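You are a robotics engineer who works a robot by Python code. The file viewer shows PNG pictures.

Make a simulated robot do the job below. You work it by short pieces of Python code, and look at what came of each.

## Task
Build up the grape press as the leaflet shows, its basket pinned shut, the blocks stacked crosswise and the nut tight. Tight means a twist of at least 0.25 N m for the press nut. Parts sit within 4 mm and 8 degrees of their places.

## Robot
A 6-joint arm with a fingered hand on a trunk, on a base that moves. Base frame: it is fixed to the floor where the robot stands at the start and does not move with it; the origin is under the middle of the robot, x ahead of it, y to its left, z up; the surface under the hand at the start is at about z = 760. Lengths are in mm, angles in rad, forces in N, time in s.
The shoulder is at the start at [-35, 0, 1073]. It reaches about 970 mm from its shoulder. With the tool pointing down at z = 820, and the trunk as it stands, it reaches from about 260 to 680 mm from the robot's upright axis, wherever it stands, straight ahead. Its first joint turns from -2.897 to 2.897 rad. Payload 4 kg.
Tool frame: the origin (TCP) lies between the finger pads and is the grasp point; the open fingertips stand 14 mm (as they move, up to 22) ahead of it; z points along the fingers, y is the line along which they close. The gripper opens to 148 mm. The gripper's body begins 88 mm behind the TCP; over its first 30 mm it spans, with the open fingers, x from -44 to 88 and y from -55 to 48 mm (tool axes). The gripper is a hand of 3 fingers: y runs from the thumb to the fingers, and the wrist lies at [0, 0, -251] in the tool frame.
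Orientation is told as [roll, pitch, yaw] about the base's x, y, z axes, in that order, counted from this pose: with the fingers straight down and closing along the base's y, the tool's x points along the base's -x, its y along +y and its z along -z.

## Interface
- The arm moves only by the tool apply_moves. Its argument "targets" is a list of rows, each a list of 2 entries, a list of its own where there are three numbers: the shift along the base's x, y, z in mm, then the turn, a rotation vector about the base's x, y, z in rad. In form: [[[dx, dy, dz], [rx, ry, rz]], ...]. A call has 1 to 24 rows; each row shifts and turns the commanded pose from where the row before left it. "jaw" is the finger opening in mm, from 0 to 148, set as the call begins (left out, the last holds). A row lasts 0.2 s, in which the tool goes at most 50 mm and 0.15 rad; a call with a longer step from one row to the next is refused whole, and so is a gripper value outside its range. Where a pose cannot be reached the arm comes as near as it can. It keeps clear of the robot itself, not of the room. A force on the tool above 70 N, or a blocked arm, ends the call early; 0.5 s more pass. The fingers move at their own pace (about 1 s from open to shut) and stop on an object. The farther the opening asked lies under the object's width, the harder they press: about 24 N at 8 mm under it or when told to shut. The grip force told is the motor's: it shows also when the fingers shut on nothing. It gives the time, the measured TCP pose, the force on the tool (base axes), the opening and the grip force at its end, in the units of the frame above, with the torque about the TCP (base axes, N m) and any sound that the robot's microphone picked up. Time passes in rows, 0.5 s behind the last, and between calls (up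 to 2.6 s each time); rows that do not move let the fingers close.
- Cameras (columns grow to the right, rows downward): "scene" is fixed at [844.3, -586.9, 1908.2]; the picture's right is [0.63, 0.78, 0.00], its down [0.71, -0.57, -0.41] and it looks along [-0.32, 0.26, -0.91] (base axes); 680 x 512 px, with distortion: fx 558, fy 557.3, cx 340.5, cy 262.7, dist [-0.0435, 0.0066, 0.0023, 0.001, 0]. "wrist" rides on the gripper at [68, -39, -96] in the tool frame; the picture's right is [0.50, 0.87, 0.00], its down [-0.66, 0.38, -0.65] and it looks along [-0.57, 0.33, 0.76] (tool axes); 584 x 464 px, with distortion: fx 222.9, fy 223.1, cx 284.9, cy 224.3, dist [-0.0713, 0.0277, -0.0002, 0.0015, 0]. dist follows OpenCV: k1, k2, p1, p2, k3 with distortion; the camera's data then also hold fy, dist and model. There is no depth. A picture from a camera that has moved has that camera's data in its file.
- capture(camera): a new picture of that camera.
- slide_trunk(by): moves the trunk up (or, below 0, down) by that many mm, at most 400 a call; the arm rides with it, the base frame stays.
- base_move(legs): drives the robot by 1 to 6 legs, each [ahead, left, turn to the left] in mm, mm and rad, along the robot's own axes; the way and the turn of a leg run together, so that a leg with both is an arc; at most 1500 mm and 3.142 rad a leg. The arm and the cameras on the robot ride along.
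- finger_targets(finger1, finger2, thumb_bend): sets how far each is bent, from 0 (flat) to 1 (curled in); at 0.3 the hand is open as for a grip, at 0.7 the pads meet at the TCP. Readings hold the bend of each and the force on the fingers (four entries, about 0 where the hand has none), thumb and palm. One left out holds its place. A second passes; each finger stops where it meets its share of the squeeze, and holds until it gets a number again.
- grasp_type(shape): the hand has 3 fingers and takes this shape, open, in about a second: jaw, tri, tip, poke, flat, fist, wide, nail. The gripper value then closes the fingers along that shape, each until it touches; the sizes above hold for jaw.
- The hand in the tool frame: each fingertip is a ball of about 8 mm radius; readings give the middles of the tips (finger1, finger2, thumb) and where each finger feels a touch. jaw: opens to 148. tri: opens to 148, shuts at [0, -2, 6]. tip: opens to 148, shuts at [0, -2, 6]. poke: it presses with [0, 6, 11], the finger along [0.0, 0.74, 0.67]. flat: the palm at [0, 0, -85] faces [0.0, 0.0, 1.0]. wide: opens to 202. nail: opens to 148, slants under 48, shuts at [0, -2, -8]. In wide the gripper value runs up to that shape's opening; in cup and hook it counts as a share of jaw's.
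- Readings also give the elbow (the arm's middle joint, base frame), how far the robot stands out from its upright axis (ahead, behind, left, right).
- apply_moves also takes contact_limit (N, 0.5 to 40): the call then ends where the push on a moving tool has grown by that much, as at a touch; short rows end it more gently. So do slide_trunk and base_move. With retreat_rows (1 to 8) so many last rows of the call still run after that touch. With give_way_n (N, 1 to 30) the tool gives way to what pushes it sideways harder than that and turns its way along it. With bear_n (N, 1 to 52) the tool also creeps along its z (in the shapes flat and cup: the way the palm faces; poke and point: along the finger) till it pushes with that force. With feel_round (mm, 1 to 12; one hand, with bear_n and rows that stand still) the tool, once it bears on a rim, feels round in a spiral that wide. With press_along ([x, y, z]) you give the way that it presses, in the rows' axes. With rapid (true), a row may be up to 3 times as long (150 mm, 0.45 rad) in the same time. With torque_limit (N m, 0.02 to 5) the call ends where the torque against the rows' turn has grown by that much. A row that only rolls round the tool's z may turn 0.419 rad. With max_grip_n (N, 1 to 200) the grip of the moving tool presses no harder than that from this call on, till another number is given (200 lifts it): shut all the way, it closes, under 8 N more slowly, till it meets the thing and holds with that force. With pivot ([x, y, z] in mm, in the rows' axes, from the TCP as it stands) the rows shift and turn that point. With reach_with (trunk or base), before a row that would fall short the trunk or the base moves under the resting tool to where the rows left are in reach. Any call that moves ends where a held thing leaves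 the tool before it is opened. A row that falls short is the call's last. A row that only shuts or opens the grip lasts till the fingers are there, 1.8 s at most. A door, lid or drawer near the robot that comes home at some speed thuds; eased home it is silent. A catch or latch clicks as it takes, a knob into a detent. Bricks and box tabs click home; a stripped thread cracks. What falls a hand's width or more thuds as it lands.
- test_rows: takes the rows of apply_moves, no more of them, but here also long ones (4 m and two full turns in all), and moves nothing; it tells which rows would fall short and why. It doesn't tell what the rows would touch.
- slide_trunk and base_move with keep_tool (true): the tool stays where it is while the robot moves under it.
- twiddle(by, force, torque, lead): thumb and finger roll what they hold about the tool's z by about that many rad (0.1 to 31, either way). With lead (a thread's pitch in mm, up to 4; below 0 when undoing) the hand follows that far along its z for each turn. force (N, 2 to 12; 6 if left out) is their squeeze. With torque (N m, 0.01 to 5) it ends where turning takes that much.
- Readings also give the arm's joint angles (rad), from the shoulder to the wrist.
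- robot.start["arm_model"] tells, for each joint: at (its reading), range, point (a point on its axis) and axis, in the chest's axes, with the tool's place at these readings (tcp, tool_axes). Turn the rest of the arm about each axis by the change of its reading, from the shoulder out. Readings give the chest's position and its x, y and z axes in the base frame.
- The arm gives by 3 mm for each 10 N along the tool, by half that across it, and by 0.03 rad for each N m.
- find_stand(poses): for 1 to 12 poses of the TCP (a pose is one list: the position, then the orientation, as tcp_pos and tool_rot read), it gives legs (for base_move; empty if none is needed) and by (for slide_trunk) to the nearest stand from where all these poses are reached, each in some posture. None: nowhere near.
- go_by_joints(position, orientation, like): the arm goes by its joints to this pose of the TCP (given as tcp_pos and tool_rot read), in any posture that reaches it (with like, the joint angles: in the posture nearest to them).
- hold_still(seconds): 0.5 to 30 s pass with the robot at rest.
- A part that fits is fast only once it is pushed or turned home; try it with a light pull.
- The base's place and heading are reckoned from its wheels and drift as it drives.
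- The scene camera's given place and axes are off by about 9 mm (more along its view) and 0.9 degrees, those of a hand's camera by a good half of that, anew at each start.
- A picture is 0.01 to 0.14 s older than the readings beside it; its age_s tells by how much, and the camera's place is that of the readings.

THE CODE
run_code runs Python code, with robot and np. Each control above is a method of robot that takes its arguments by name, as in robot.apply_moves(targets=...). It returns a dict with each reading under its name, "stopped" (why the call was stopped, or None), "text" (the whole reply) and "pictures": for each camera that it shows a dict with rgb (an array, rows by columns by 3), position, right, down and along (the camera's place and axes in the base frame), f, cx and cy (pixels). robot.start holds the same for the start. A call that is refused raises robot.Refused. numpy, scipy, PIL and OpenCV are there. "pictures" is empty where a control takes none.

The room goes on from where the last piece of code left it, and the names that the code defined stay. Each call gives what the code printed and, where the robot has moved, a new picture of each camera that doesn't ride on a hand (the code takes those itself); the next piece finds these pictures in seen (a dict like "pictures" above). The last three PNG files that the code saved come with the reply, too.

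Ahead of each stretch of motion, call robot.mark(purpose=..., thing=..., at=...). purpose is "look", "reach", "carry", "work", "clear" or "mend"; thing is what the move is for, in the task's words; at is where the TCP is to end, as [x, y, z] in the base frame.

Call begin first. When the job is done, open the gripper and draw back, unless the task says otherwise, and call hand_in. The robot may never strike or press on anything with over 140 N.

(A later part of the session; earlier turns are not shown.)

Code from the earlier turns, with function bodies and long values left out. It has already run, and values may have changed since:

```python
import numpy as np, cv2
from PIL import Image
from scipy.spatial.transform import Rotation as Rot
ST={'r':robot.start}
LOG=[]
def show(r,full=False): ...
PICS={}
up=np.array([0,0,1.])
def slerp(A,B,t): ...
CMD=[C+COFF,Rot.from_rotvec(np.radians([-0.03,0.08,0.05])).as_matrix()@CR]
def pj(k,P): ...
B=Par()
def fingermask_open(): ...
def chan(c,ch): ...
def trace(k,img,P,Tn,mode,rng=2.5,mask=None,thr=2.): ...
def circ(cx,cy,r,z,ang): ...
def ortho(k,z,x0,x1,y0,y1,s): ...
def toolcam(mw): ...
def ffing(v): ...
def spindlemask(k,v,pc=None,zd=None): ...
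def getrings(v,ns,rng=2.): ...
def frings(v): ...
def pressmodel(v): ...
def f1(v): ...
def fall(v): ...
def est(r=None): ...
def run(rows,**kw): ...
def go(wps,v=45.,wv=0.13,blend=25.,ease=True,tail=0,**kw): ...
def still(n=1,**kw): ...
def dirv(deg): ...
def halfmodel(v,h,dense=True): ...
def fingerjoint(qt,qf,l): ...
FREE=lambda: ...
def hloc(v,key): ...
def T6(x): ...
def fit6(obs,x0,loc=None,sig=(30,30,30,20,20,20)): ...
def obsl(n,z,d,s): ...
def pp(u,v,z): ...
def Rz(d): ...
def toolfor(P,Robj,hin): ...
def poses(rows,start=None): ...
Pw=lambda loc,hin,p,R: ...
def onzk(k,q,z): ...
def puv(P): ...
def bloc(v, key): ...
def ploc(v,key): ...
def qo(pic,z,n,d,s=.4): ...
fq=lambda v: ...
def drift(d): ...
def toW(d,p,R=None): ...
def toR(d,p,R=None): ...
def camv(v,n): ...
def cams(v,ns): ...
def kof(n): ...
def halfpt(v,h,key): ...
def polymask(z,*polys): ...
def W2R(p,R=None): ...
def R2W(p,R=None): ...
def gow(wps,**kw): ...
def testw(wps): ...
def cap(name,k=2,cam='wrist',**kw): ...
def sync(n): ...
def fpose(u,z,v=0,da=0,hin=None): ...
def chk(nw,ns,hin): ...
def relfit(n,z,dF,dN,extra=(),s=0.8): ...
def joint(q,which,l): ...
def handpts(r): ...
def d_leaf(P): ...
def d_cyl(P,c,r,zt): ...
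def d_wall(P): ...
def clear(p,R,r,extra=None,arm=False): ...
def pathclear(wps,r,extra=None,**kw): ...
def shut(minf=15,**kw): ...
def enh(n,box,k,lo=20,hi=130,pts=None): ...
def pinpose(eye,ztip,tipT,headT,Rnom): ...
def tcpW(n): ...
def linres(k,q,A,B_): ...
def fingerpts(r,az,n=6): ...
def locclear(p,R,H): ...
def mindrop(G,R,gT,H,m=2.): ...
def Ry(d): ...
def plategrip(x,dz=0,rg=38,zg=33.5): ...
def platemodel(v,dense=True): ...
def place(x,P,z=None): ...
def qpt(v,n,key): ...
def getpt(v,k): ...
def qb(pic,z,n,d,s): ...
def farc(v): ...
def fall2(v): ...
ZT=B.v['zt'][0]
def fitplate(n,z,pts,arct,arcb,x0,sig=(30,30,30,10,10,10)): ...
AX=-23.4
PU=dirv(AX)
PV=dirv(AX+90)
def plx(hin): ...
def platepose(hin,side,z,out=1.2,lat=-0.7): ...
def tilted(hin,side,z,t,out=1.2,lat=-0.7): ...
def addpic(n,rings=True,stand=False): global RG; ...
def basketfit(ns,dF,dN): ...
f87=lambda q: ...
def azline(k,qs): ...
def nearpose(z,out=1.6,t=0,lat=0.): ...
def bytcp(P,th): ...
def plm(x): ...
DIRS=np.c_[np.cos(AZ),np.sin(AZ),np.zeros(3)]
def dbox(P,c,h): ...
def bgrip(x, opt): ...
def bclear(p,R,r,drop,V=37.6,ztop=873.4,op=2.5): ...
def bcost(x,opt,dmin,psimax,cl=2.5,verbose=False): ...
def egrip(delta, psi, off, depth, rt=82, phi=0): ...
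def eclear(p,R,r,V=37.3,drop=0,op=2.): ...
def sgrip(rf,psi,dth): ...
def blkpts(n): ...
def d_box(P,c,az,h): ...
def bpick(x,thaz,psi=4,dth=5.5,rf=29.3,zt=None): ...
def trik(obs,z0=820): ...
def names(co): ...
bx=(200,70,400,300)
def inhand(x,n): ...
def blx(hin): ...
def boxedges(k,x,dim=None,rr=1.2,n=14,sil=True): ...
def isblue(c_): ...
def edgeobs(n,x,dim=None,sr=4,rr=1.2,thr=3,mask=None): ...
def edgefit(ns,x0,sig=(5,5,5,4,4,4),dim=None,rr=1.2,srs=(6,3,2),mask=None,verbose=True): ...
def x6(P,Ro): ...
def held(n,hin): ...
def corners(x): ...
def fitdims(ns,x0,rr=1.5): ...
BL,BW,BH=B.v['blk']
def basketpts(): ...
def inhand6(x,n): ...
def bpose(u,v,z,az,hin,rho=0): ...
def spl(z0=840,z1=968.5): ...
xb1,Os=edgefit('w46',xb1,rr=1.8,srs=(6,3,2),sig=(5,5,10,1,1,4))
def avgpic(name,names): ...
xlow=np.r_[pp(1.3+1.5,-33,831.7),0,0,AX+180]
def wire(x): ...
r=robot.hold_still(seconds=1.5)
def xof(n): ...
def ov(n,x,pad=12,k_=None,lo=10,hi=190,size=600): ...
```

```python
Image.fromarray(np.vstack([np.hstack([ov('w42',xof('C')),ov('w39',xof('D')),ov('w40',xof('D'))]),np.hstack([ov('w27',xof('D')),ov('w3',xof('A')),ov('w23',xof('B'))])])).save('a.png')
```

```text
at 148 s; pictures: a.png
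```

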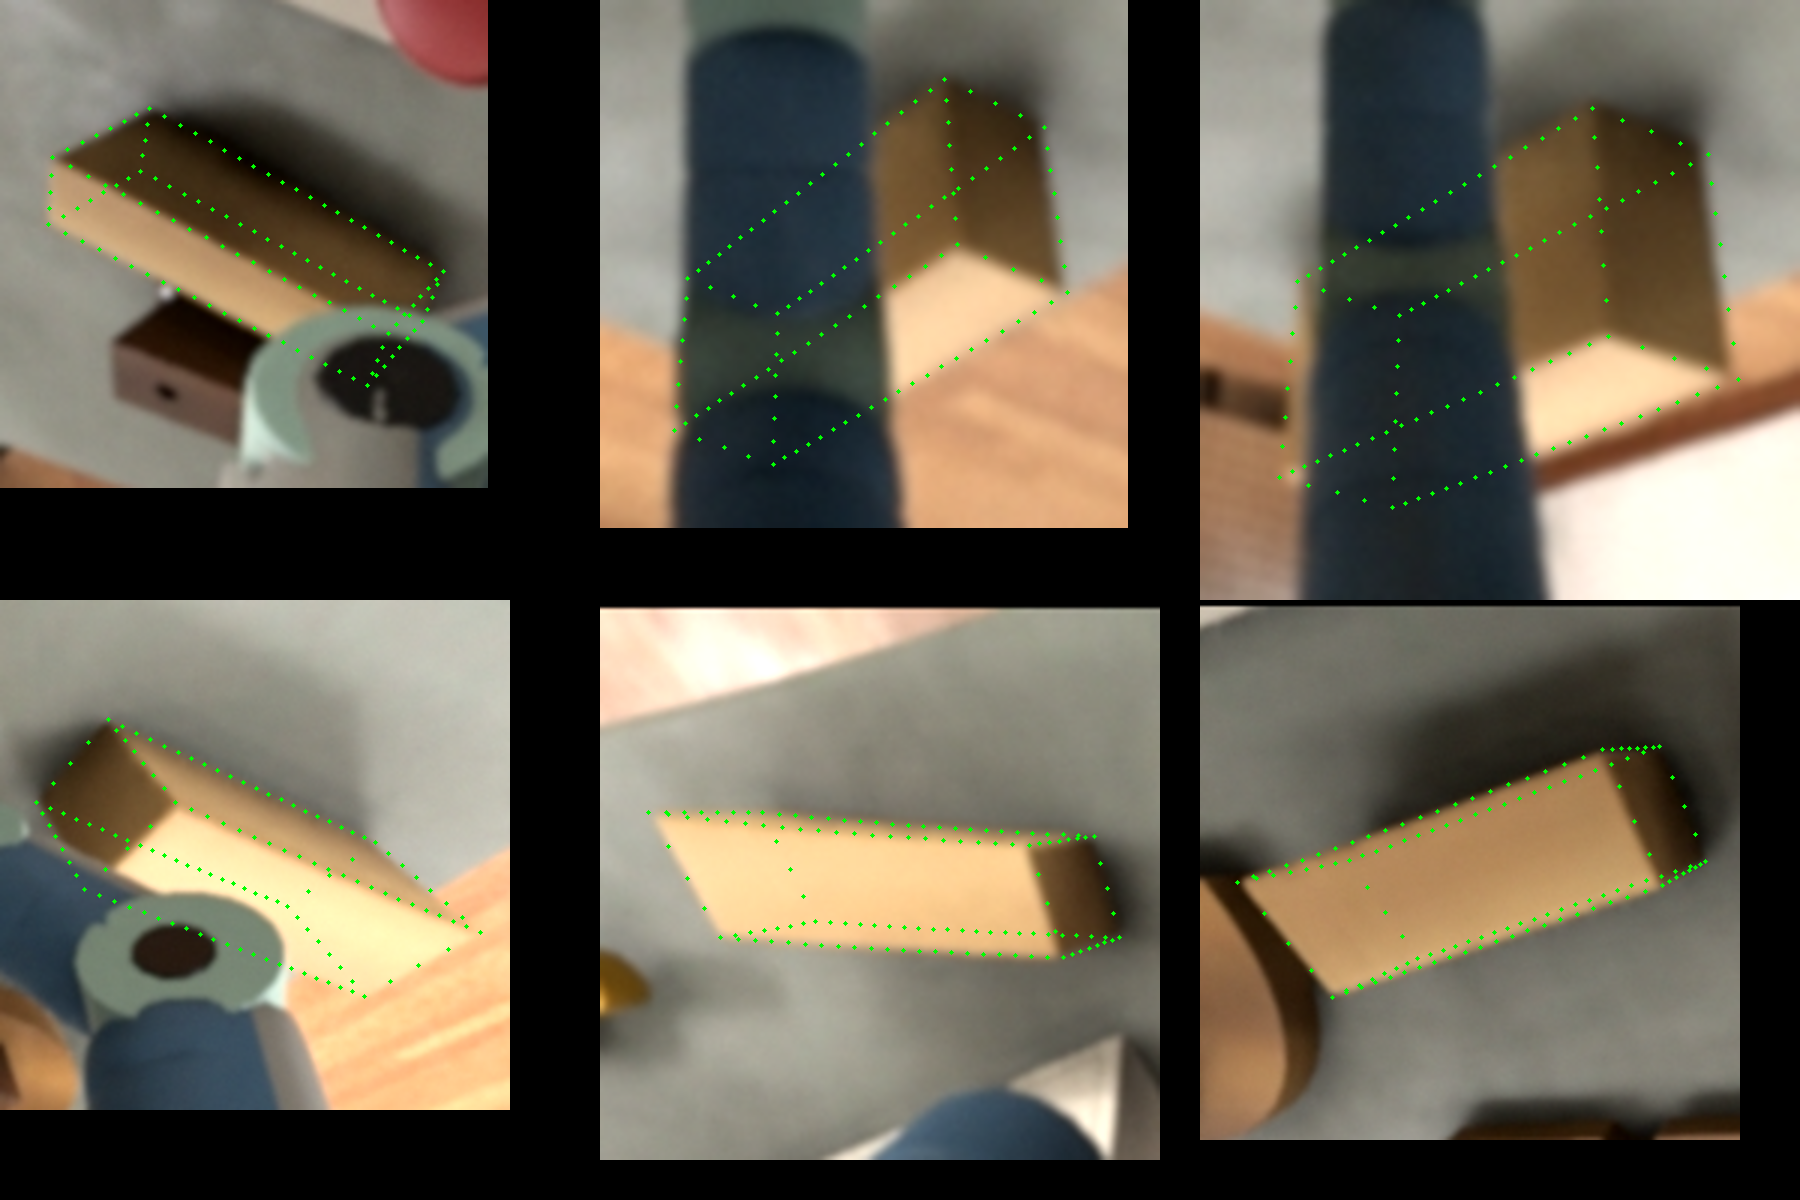

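```python
pt,Rt=tcpW('w47');print(puv(pt))
def handpose(u,v,z,psi,yaw): # psi: top of hand leans toward the fingers' side
    return pp(u,v,z),Rz(yaw+180)@Rot.from_euler('x',psi,degrees=True).as_matrix()@np.diag([1,-1,-1.])
print(np.degrees(Rot.from_matrix(Rt@handpose(0,0,0,1.6,AX)[1].T).as_rotvec()))
for psi in(1.6,3,4.5):
  for z_ in(887,886,885.5):
    q_=handpose(1.3,-26.3,z_,psi,AX);rr_=[19.5,19.5,33]
    T_=(np.c_[DIRS[:,:2]*np.array(rr_)[:,None],[5.7,5.7,6.3]])@q_[1].T+q_[0]
    print(psi,z_,{k_:round(v_,1) for k_,v_ in clear(*q_,rr_).items() if k_ in('wall','spindle','pins')},[puv(t_).round(1).tolist() for t_ in T_])
```

```text
[  0.61 -27.17 889.51]
[-0.82 -1.94 -0.31]
1.6 887 {'spindle': 1.1, 'wall': 0.6, 'pins': 6.2} [[-15.6, -16.7, 881.0], [18.2, -16.7, 881.0], [1.3, -59.5, 881.6]]
1.6 886 {'spindle': 0.2, 'wall': 0.0, 'pins': 5.8} [[-15.6, -16.7, 880.0], [18.2, -16.7, 880.0], [1.3, -59.5, 880.6]]
1.6 885.5 {'spindle': -0.3, 'wall': -0.2, 'pins': 5.6} [[-15.6, -16.7, 879.5], [18.2, -16.7, 879.5], [1.3, -59.5, 880.1]]
3 887 {'spindle': 0.7, 'wall': 1.6, 'pins': 7.8} [[-15.6, -16.9, 880.8], [18.2, -16.9, 880.8], [1.3, -59.6, 882.4]]
3 886 {'spindle': -0.3, 'wall': 1.0, 'pins': 7.4} [[-15.6, -16.9, 879.8], [18.2, -16.9, 879.8], [1.3, -59.6, 881.4]]
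3 885.5 {'spindle': -0.8, 'wall': 0.7, 'pins': 7.2} [[-15.6, -16.9, 879.3], [18.2, -16.9, 879.3], [1.3, -59.6, 880.9]]
4.5 887 {'spindle': 0.0, 'wall': 2.0, 'pins': 9.5} [[-15.6, -17.0, 880.6], [18.2, -17.0, 880.6], [1.3, -59.7, 883.3]]
4.5 886 {'spindle': -1.0, 'wall': 1.9, 'pins': 9.1} [[-15.6, -17.0, 879.6], [18.2, -17.0, 879.6], [1.3, -59.7, 882.3]]
4.5 885.5 {'spindle': -1.5, 'wall': 1.8, 'pins': 8.9} [[-15.6, -17.0, 879.1], [18.2, -17.0, 879.1], [1.3, -59.7, 881.8]]
at 148 s; pictures: none, as the robot has not moved
```

```python
sync('w47')
q_=handpose(1.3,-26.2,886.0,3.2,AX)
robot.mark(purpose='mend',thing='first block',at=W2R(*q_)[0].tolist())
r=gow([q_],v=2,wv=0.02,ease=False,jaw=49,contact_limit=2.)
cap('w48');pt,Rt=tcpW('w48');print(puv(pt),[puv(t_).round(1).tolist() for t_ in np.array(r['fingertips'])@Rt.T+pt],clear(pt,Rt,32.5))
x_,Os=edgefit('w48',xb1,rr=1.8,srs=(4,3,2),sig=(5,5,10,3,3,4))
```

```text
t 149.2 stop None pos [377.3, -225.6, 885.8] rpy° [ -3.    0.3 -22.8] F [0.2, 0.6, 0.3] M [0.01, -0.01, 0.02] gap 49.5 ff 0.1
   q [-0.171, 0.197, 0.0, 2.22, -0.124, 0.597, -0.887] tips [[29.1, 16.7, 5.6], [-28.4, 15.7, 5.6], [0.5, -33.0, 5.6]] fF [0.1, 0.1, 0.0, 0.1, 0.1, 0.0] base [42.6, -281.8, 0.009]
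    ["joints allow a turn about the tool's z of: [3.84, -2.094]"]
   est [ 376.3  -225.3   885.44] est-cmd [-1.03 -0.27 -0.27] [0.32, 0.29, 0.26]
w48 fused [ 376.93 -225.28  885.58] [-3.05, 0.4, -22.83] -cmd [-0.59 -0.36 -0.18]
[  1.02 -26.6  885.88] [[-28.2, -10.4, 879.6], [29.3, -11.1, 879.3], [0.7, -59.8, 882.0]] {'leaf': 78.60437346811722, 'spindle': -0.41392345823885535, 'wall': 1.0457890146611835, 'pins': 7.313493469053135, 'pillar': 580.8562890682686, 'rack': 260.0119207300617}
['w48'] n [65] uvz [  1.5  -34.67 835.69] ang [0.17 0.14] az-AX 0.17 med 0.63 sd [0.12 0.11 0.24 0.28 0.26 0.13]
at 149 s; pictures: scene, w48.png
```

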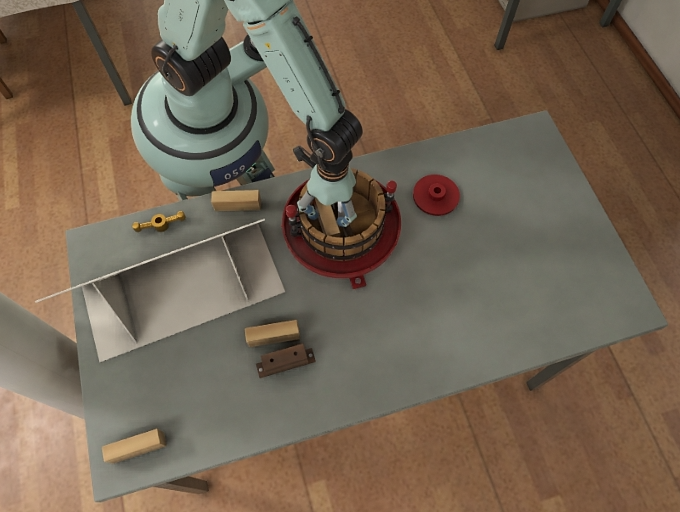

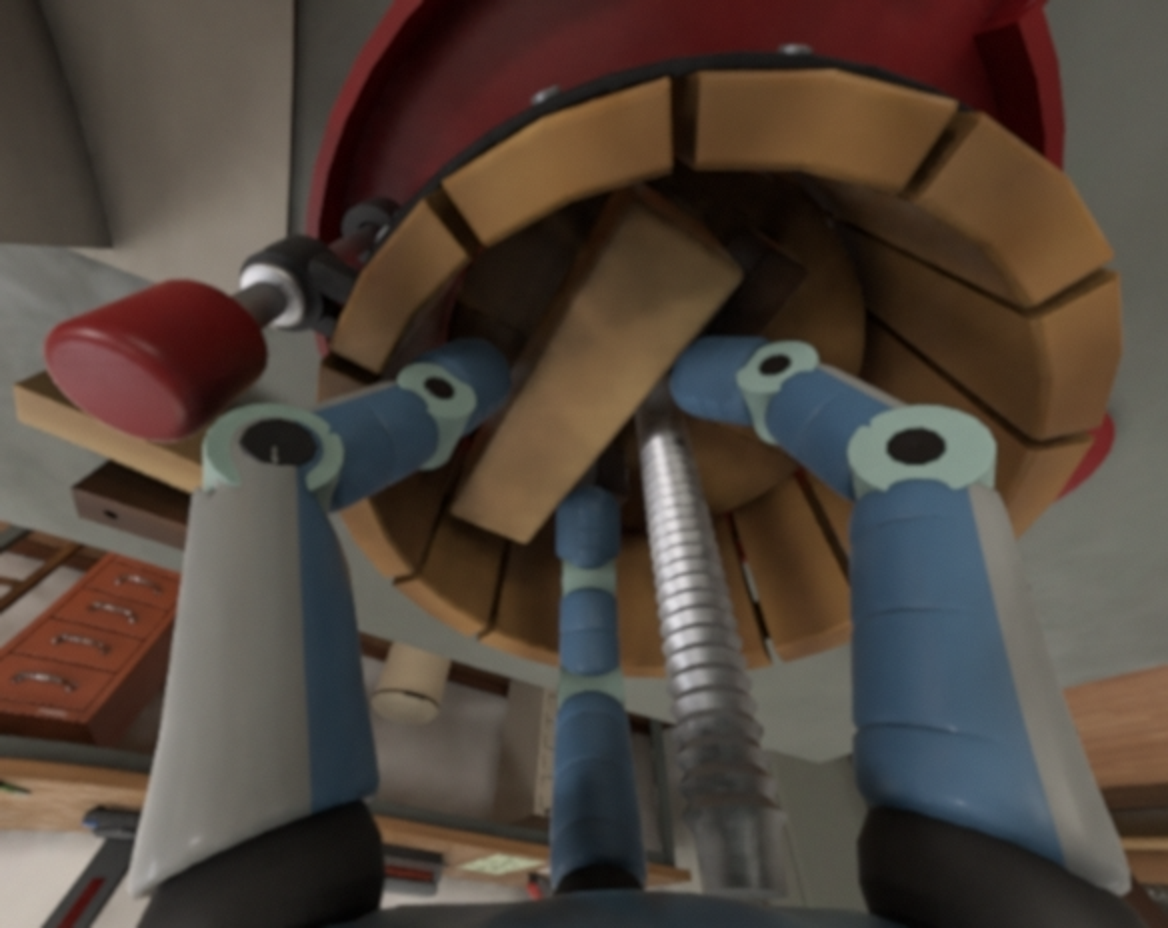

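```python
r=robot.finger_targets(finger1=0.636,finger2=0.636);ST['r']=r;show(r)
cap('w49');pt,Rt=tcpW('w49');print(puv(pt),[puv(t_).round(1).tolist() for t_ in np.array(r['fingertips'])@Rt.T+pt])
x0=x_.copy();x0[:3]-=PV*2.5
x_,Os=edgefit('w49',x0,rr=1.8,srs=(6,3,2),sig=(5,5,10,5,3,4))
Image.fromarray(enh('w49',bx,5,5,130,pts=np.vstack([pj(kof('w49'),corners(x_)),[o_[1] for o_ in Os[0][1]]]))).save('a.png')
```

```text
t 150.4 stop None pos [377.4, -225.6, 885.9] rpy° [ -3.    0.3 -22.9] F [0.7, 0.2, 0.1] M [-0.02, 0.03, -0.03] gap 33.3 ff 1.2
   q [-0.171, 0.197, 0.0, 2.22, -0.124, 0.597, -0.887] tips [[18.6, 11.0, 6.2], [-18.9, 10.9, 6.3], [0.5, -33.0, 5.6]] fF [0.4, 0.5, 0.1, 0.1, 0.5, 0.1] base [42.6, -281.8, 0.009]
    ['mean force: [0.35, 0.44, 0.09]', 'touch: [[19.0, 3.8, 7.4], [-19.2, 4.2, 6.8], [-0.5, -26.0, 7.6]]']
w49 fused [ 376.98 -225.26  885.61] [-3.05, 0.4, -22.86] -cmd [-0.51 -0.34 -0.14]
[  1.06 -26.56 885.9 ] [[-17.6, -16.0, 879.3], [19.9, -15.9, 878.9], [0.7, -59.8, 882.0]]
['w49'] n [67] uvz [  1.44 -34.75 836.97] ang [-5.03  0.05] az-AX 0.5 med 0.71 sd [0.13 0.08 0.25 0.22 0.28 0.11]
at 150 s; pictures: scene, w49.png, a.png
```

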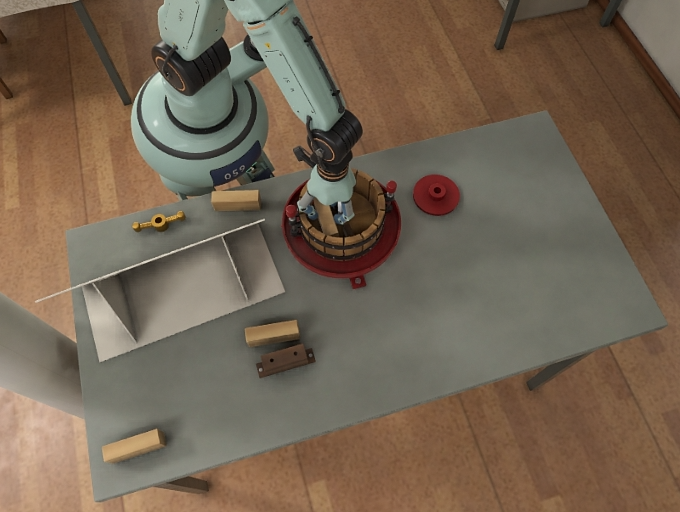

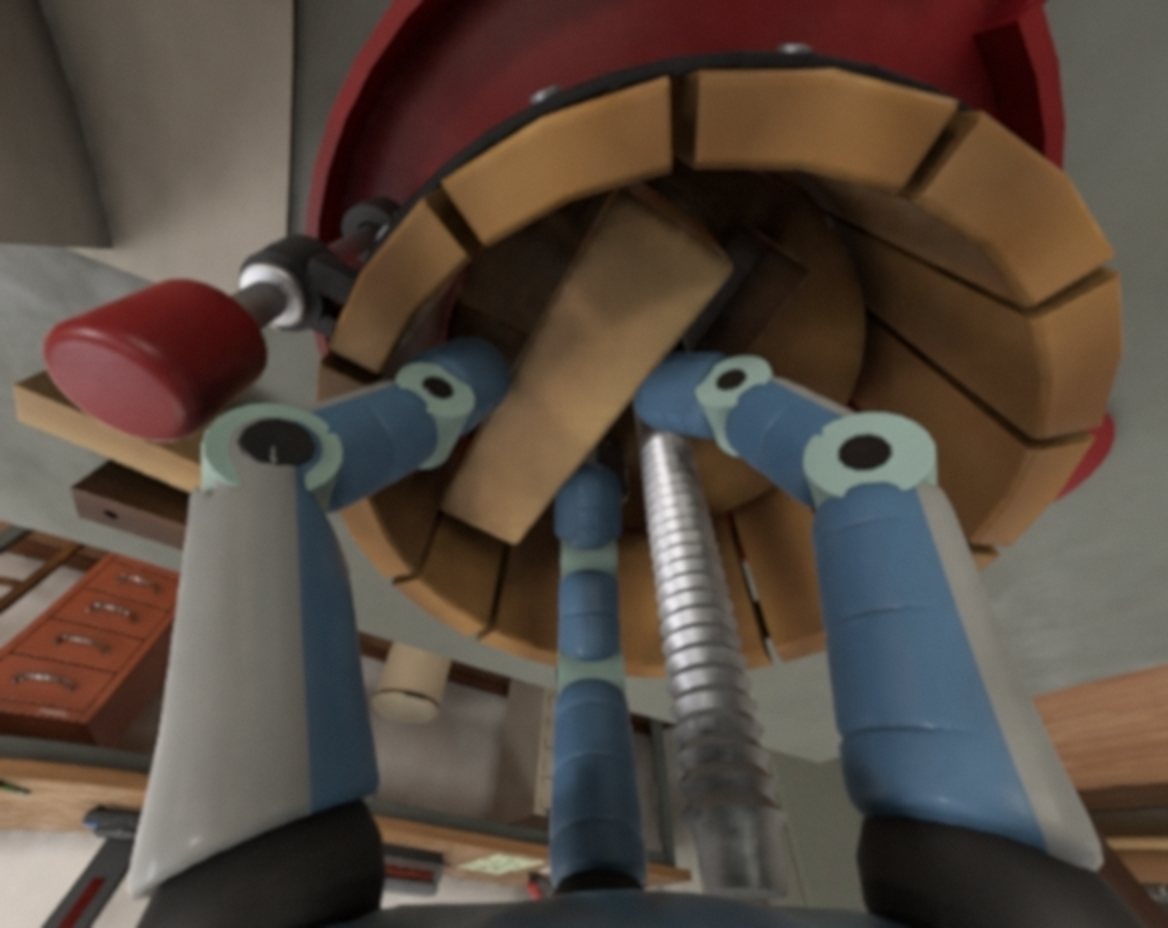

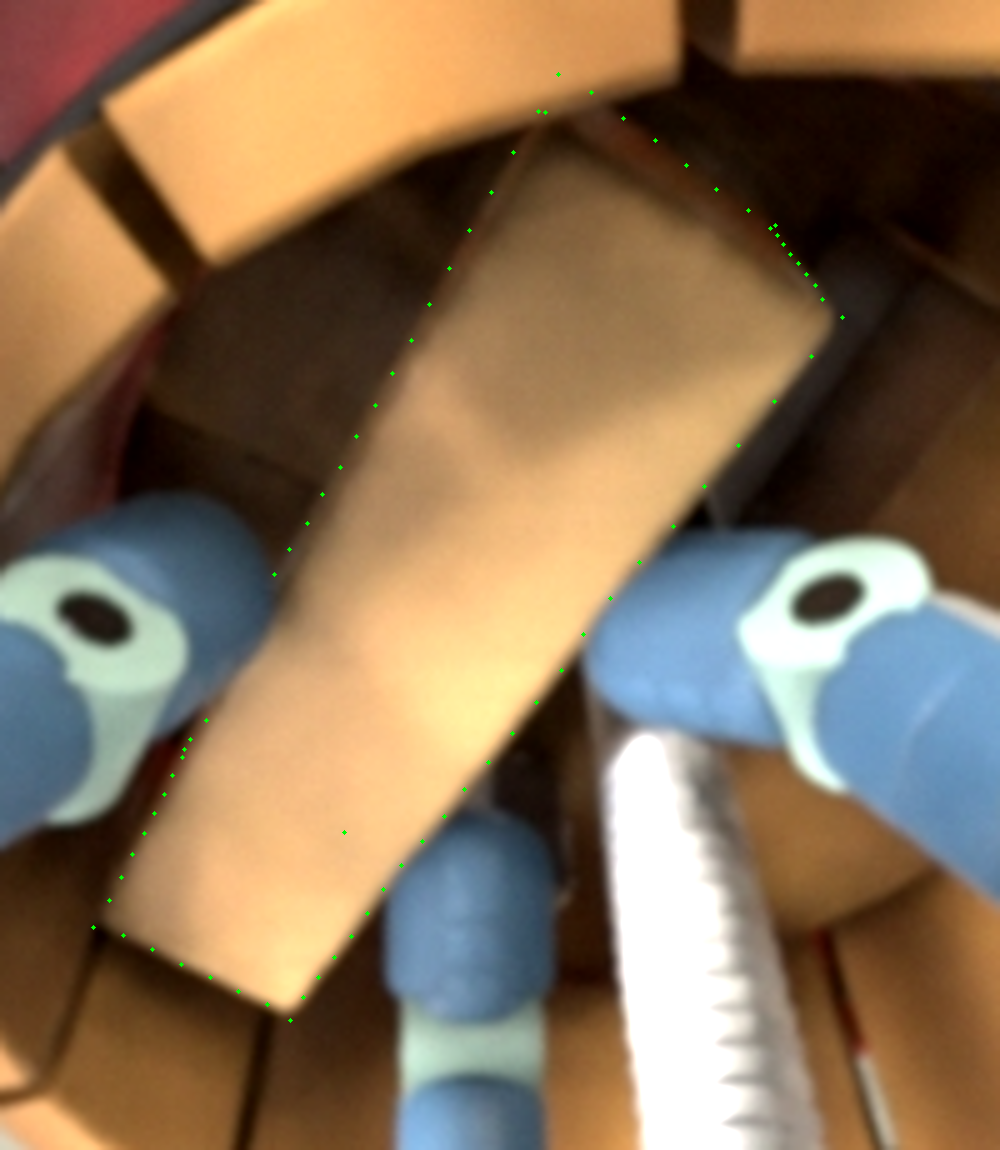

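```python
r=robot.finger_targets(finger1=0.645,finger2=0.645,thumb_bend=0.578);ST['r']=r;show(r)
cap('w50',save=False);pt,Rt=tcpW('w50');print(puv(pt),[puv(t_).round(1).tolist() for t_ in np.array(r['fingertips'])@Rt.T+pt])
x_,Os=edgefit('w50',x_,rr=1.8,srs=(4,3,2),sig=(5,5,10,5,3,4))
Image.fromarray(enh('w50',bx,5,5,130,pts=np.vstack([pj(kof('w50'),corners(x_)),[o_[1] for o_ in Os[0][1]]]))).save('a.png')
```

```text
t 151.3 stop None pos [377.3, -225.8, 886.3] rpy° [ -3.1   0.4 -22.9] F [1.0, -0.7, 1.0] M [-0.03, 0.02, 0.0] gap 29.6 ff 5.0
   q [-0.171, 0.195, 0.0, 2.218, -0.126, 0.599, -0.885] tips [[16.5, 9.2, 6.2], [-15.7, 9.5, 6.4], [0.3, -32.6, 7.3]] fF [2.0, 1.9, 0.0, 0.0, 4.7, 0.0] base [42.6, -281.9, 0.009]
    ['mean force: [-0.03, -0.12, 1.11]', 'touch: [[15.8, 3.6, 7.0], [-16.3, 3.2, 6.1], [0.4, -27.3, 9.1]]']
w50 fused [ 377.12 -225.41  886.06] [-3.09, 0.37, -22.89] -cmd [-0.31 -0.55  0.51]
[  1.25 -26.64 886.36] [[-15.3, -17.8, 879.8], [16.9, -17.4, 879.4], [1.0, -59.6, 880.8]]
['w50'] n [64] uvz [  1.66 -34.94 837.11] ang [-5.48  0.05] az-AX 0.38 med 0.52 sd [0.11 0.09 0.24 0.23 0.28 0.12]
at 151 s; pictures: scene, a.png
```

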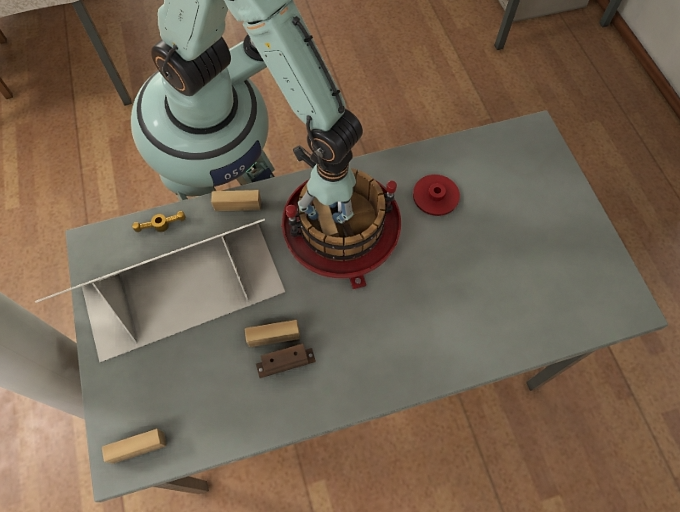

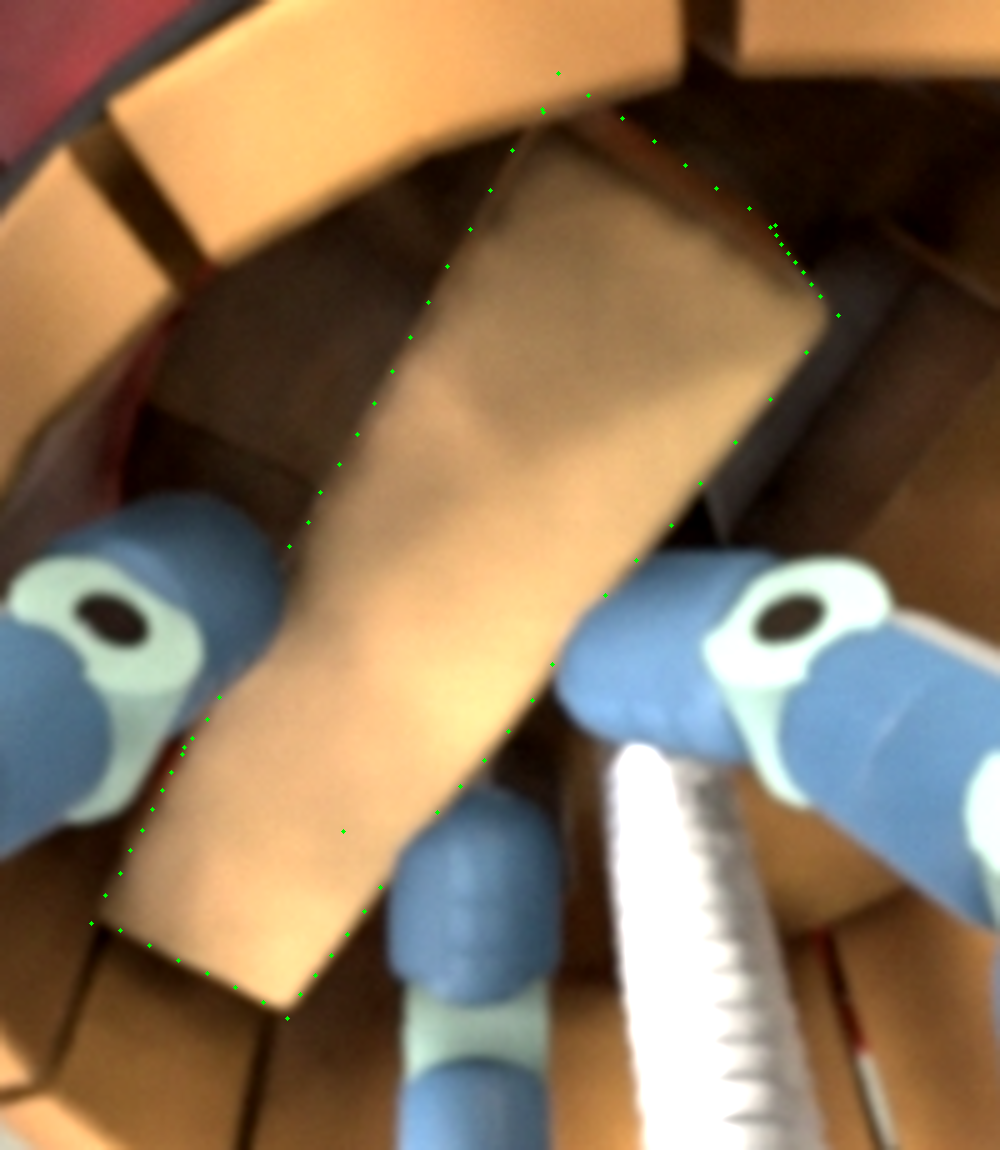

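```python
sync('w50');ps,Rs=R2W(*CMD)
piv=x_[:3]+T6(x_)@[0,0,BH];Q=Rot.from_rotvec(dirv(AX+180)*np.radians(4)).as_matrix()
q_=(piv+Q@(ps-piv)+up*3.5-PU*0.7,Q@Rs);print(puv(q_[0]),clear(*q_,[19,19,33]));print(puv(piv+Q@(x_[:3]-piv)))
r=gow([(ps+up*2,Rs),q_],v=2,wv=0.03,blend=1,ease=False,contact_limit=4.)
HB2=inhand6(x_,'w50')
cap('w51',save=False);pt,Rt=tcpW('w51');print(puv(pt),[puv(t_).round(1).tolist() for t_ in np.array(r['fingertips'])@Rt.T+pt])
x_,Os=edgefit('w51',held('w51',HB2),rr=1.8,srs=(5,3,2),sig=(5,5,10,5,3,4))
Image.fromarray(enh('w51',bx,5,5,130,pts=np.vstack([pj(kof('w51'),corners(x_)),[o_[1] for o_ in Os[0][1]]]))).save('a.png')
```

```text
[  0.55 -26.13 888.98] {'leaf': 82.21698214688858, 'spindle': 0.6218142379677829, 'wall': 4.099504697855849, 'pins': 12.667686379024193, 'pillar': 584.5075955191858, 'rack': 264.9224483432851}
[  1.66 -37.85 836.93]
t 152.9 stop stopped in row 4: the held thing left the tool; the commanded pose is now the measured one pos [375.9, -225.0, 888.1] rpy° [ -6.9   0.2 -22.9] F [0.4, 0.5, -0.6] M [0.02, -0.04, 0.0] gap 31.1 ff 0.4
   q [-0.209, 0.211, 0.0, 2.192, -0.215, 0.656, -0.775] tips [[17.1, 9.4, 6.4], [-17.2, 9.6, 6.5], [0.2, -33.0, 5.8]] fF [0.3, 0.0, 0.0, 0.1, 0.1, 0.0] base [42.6, -281.8, 0.009]
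    ["joints allow a turn about the tool's z of: [3.665, -2.094]", 'stopped in row 4: the held thing left the tool; the commanded pose is now the measured one']
   est [ 375.63 -224.98  887.83] est-cmd [0. 0. 0.] [0.0, 0.0, 0.0]
w51 fused [ 375.67 -224.85  888.  ] [-6.88, 0.22, -22.93] -cmd [0.06 0.19 0.24]
[ -0.3  -26.69 888.29] [[-17.5, -18.2, 880.9], [16.8, -17.9, 880.6], [-0.4, -60.1, 886.5]]
['w51'] n [66] uvz [  0.41 -38.71 837.5 ] ang [-2.26 -0.04] az-AX 0.37 med 0.59 sd [0.14 0.09 0.3  0.22 0.28 0.1 ]
at 153 s; pictures: scene, a.png
```

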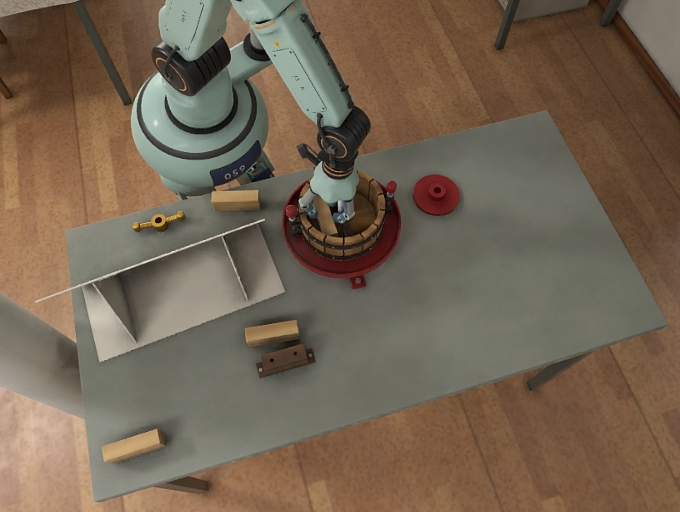

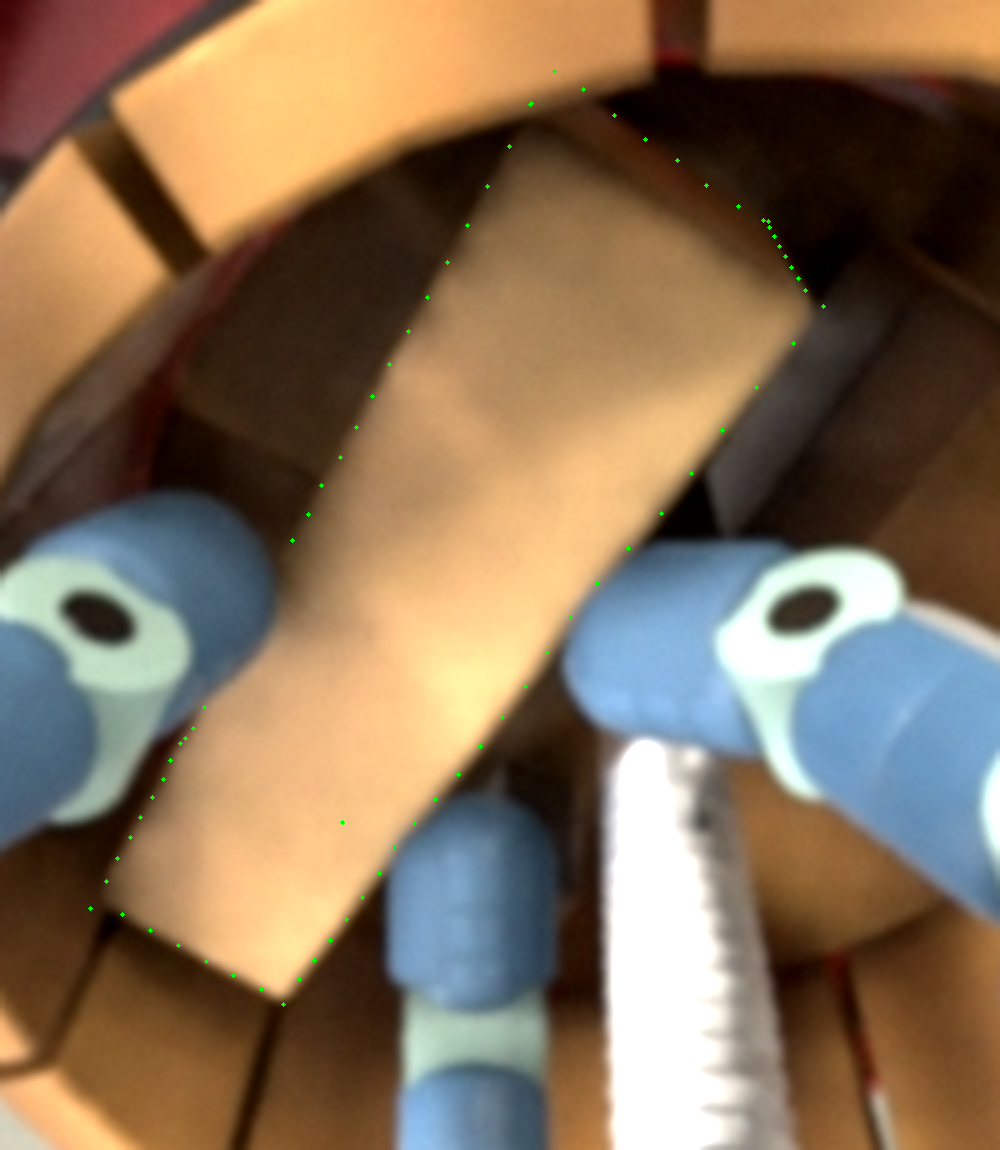

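```python
robot.mark(purpose='clear',thing='first block',at=(CMD[0]+up*110).tolist())
r=run([[[0,0,3],[0,0,0]],[[0,0,6],[0,0,0]]],jaw=50,max_grip_n=200)
cap('w52',save=False);cap('s52',3,'scene',save=False);pt,Rt=tcpW('w52');print(puv(pt))
x0=x_.copy();x0[3:5]=0
x_,Os=edgefit('w52',x0,rr=1.8,srs=(5,3,2),sig=(5,5,10,2,2,4))
Image.fromarray(enh('w52',bx,5,5,130,pts=np.vstack([pj(kof('w52'),corners(x_)),[o_[1] for o_ in Os[0][1]]]))).save('a.png')
Image.fromarray(enh('s52',(308,195,350,245),18,10,170,pts=pj(kof('s52'),wire(x_)))).save('b.png')
```

```text
t 153.6 stop None pos [376.1, -224.9, 895.2] rpy° [ -6.7   0.2 -22.9] F [0.8, 0.0, -0.4] M [0.01, 0.04, 0.03] gap 48.4 ff 0.0
   q [-0.209, 0.19, 0.0, 2.19, -0.209, 0.677, -0.782] tips [[28.3, 16.2, 6.0], [-28.8, 15.5, 5.7], [0.2, -33.0, 5.8]] fF [0.1, 0.0, 0.0, 0.0, 0.1, 0.0] base [42.6, -281.8, 0.009]
    ["joints allow a turn about the tool's z of: [3.665, -2.094]"]
   est [ 375.58 -225.09  895.62] est-cmd [-0.05 -0.11 -1.22] [0.13, -0.06, 0.01]
w52 fused [ 375.84 -224.99  895.82] [-6.78, 0.23, -22.9] -cmd [ 0.3  -0.02 -1.45]
[ -0.09 -26.76 896.11]
['w52'] n [60] uvz [  1.82 -36.06 834.94] ang [-0.27  0.63] az-AX 0.08 med 0.41 sd [0.14 0.14 0.26 0.28 0.3  0.13]
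at 154 s; pictures: scene, a.png, b.png
```

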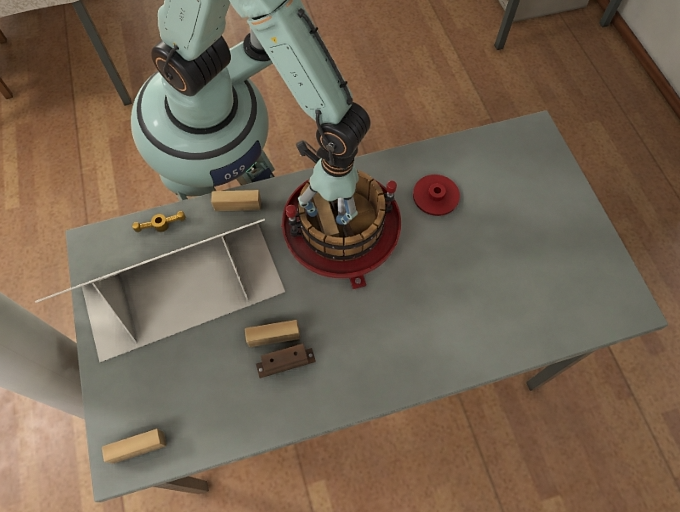

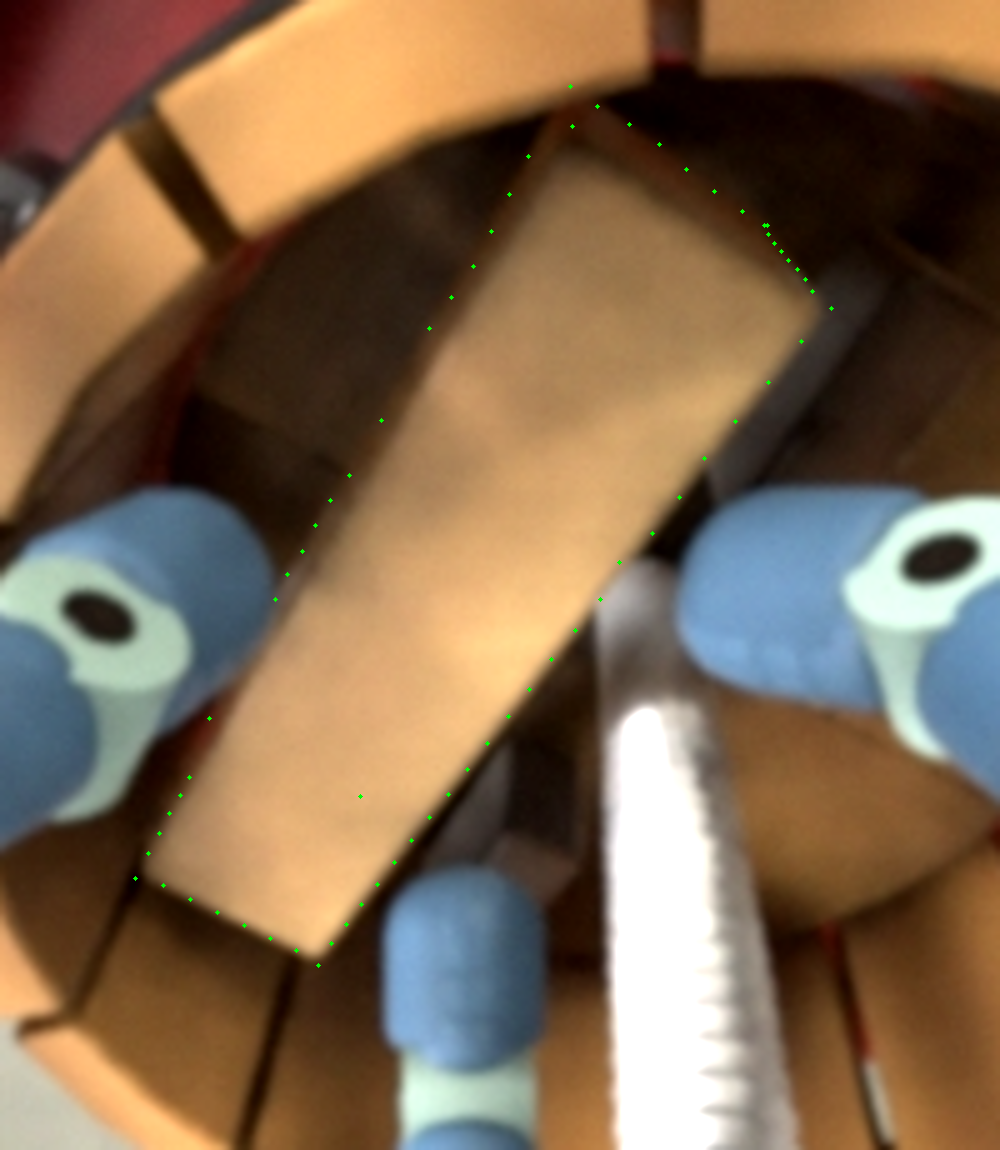

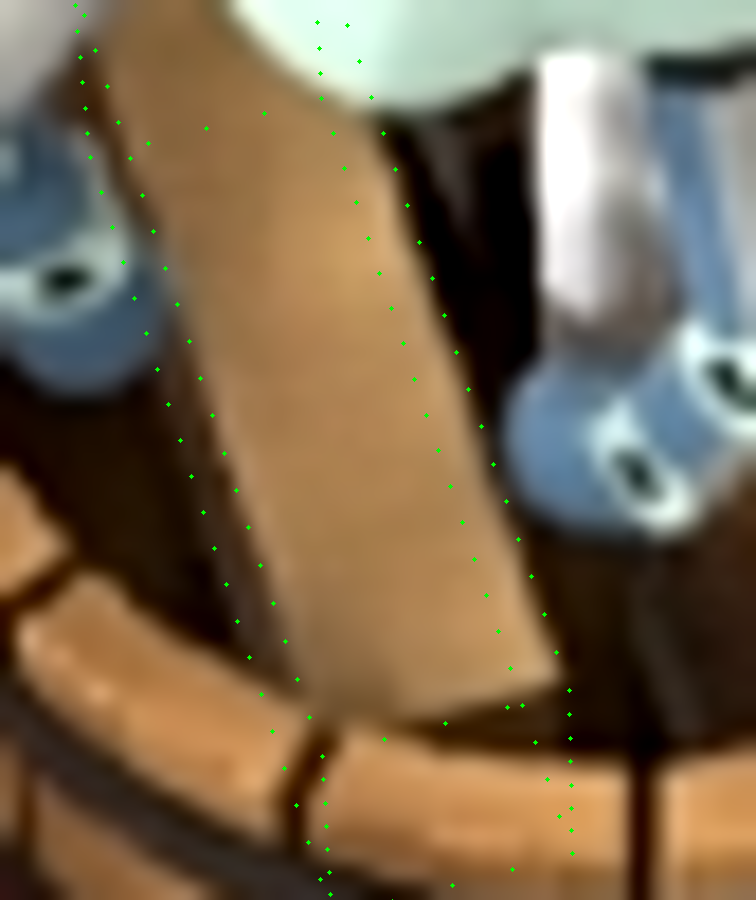

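```python
XB1=x_.copy()
def sgrip(rf,psi,dth):
    R=Rot.from_euler('x',psi,degrees=True).as_matrix()@np.diag([1,-1,-1.]);D=DIRS@R.T;h=BW/2+6.3
    cy=-h-D[0,1]*rf;rt=(h-cy)/D[2,1];cz=-dth-D[2,2]*rt
    return np.array([0,cy,cz])-R@[0,0,6.],R,np.array([rf,rf,rt])
print(sgrip(28.3,3,6))
pC,RC=bpick(B.v['C'],155,psi=3,dth=6.2,rf=28.3);print(pC,clear(pC,RC,35))
sync('w52');ps,Rs=R2W(*CMD)
wps=[(ps+up*75,Rs),(pp(10,-35,1010),slerp(Rs,RC,.08)),(pp(140,-100,1000),slerp(Rs,RC,.55)),(pC+up*110+PV*15,slerp(Rs,RC,.95)),(pC+up*50,RC)]
pathclear(wps,35,blend=30,v=42);
```

```text
(array([ 0.  , -7.43, -1.49]), array([[ 1.  ,  0.  ,  0.  ],
       [ 0.  , -1.  ,  0.05],
       [ 0.  , -0.05, -1.  ]]), array([28.3 , 28.3 , 28.41]))
[ 491.85 -475.24  800.72] {'leaf': 82.74156530056413, 'spindle': 196.8283524836936, 'wall': 112.77889125789073, 'pins': 152.95967102164664, 'pillar': 409.05526438944287, 'rack': 2.610563126328959}
17 rows, clearances {'leaf': 33.87, 'spindle': 12.04, 'wall': 11.11, 'pins': 15.7, 'pillar': 409.06, 'rack': 31.91, 'arm': 106.67, 'q4': 1.66, 'q7': 2.17}
at 154 s; pictures: none, as the robot has not moved
```

```python
robot.mark(purpose='reach',thing='second block',at=W2R(pC,RC)[0].tolist())
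r=gow(wps,blend=30,v=42,jaw=54)
cap('w53');cap('s53',3,'scene',save=False)
xc,Os=edgefit('w53',xof('C'),rr=1.8,sig=(5,5,.5,.3,.3,4));print(puv(xof('C')[:3]),B.v['C'][2]-AX-180)
x_,Os=edgefit('s53',XB1,rr=1.8,srs=(2,2),sig=(5,5,.5,.1,.1,4))
Image.fromarray(np.hstack([ov('w53',xc,size=800),ov('s53',x_,size=800)])).save('a.png')
```

```text
t 157.5 stop None pos [493.6, -472.2, 851.6] rpy° [  -2.8    0.  -119.6] F [0.2, -0.4, -0.9] M [0.0, 0.0, -0.05] gap 52.7 ff 0.1
   q [0.4, 0.562, 0.0, 1.681, 0.099, 0.796, 0.059] tips [[30.1, 17.1, 5.7], [-30.6, 17.6, 6.2], [-0.7, -35.2, 6.3]] fF [0.0, 0.0, 0.0, 0.1, 0.1, 0.0] base [42.6, -281.8, 0.009]
    ["joints allow a turn about the tool's z of: [2.967, -2.967]"]
   est [ 492.39 -472.68  850.75] est-cmd [-0.58  1.36  0.17] [-0.07, -0.1, 0.09]
w53 fused [ 492.67 -473.05  850.53] [-2.84, -0.03, -119.52] -cmd [-0.43  1.41 -0.08]
['w53'] n [67] uvz [ 197.83 -209.75  761.49] ang [0.22 0.04] az-AX 83.26 med 0.27 sd [0.08 0.11 0.25 0.19 0.22 0.1 ]
[ 198.   -208.99  760.72] -96.52737937897251
['s53'] n [54] uvz [  0.57 -36.14 834.92] ang [-0.3   0.63] az-AX -0.06 med 0.41 sd [0.38 0.28 0.5  0.11 0.1  0.27]
at 157 s; pictures: scene, w53.png, a.png
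```

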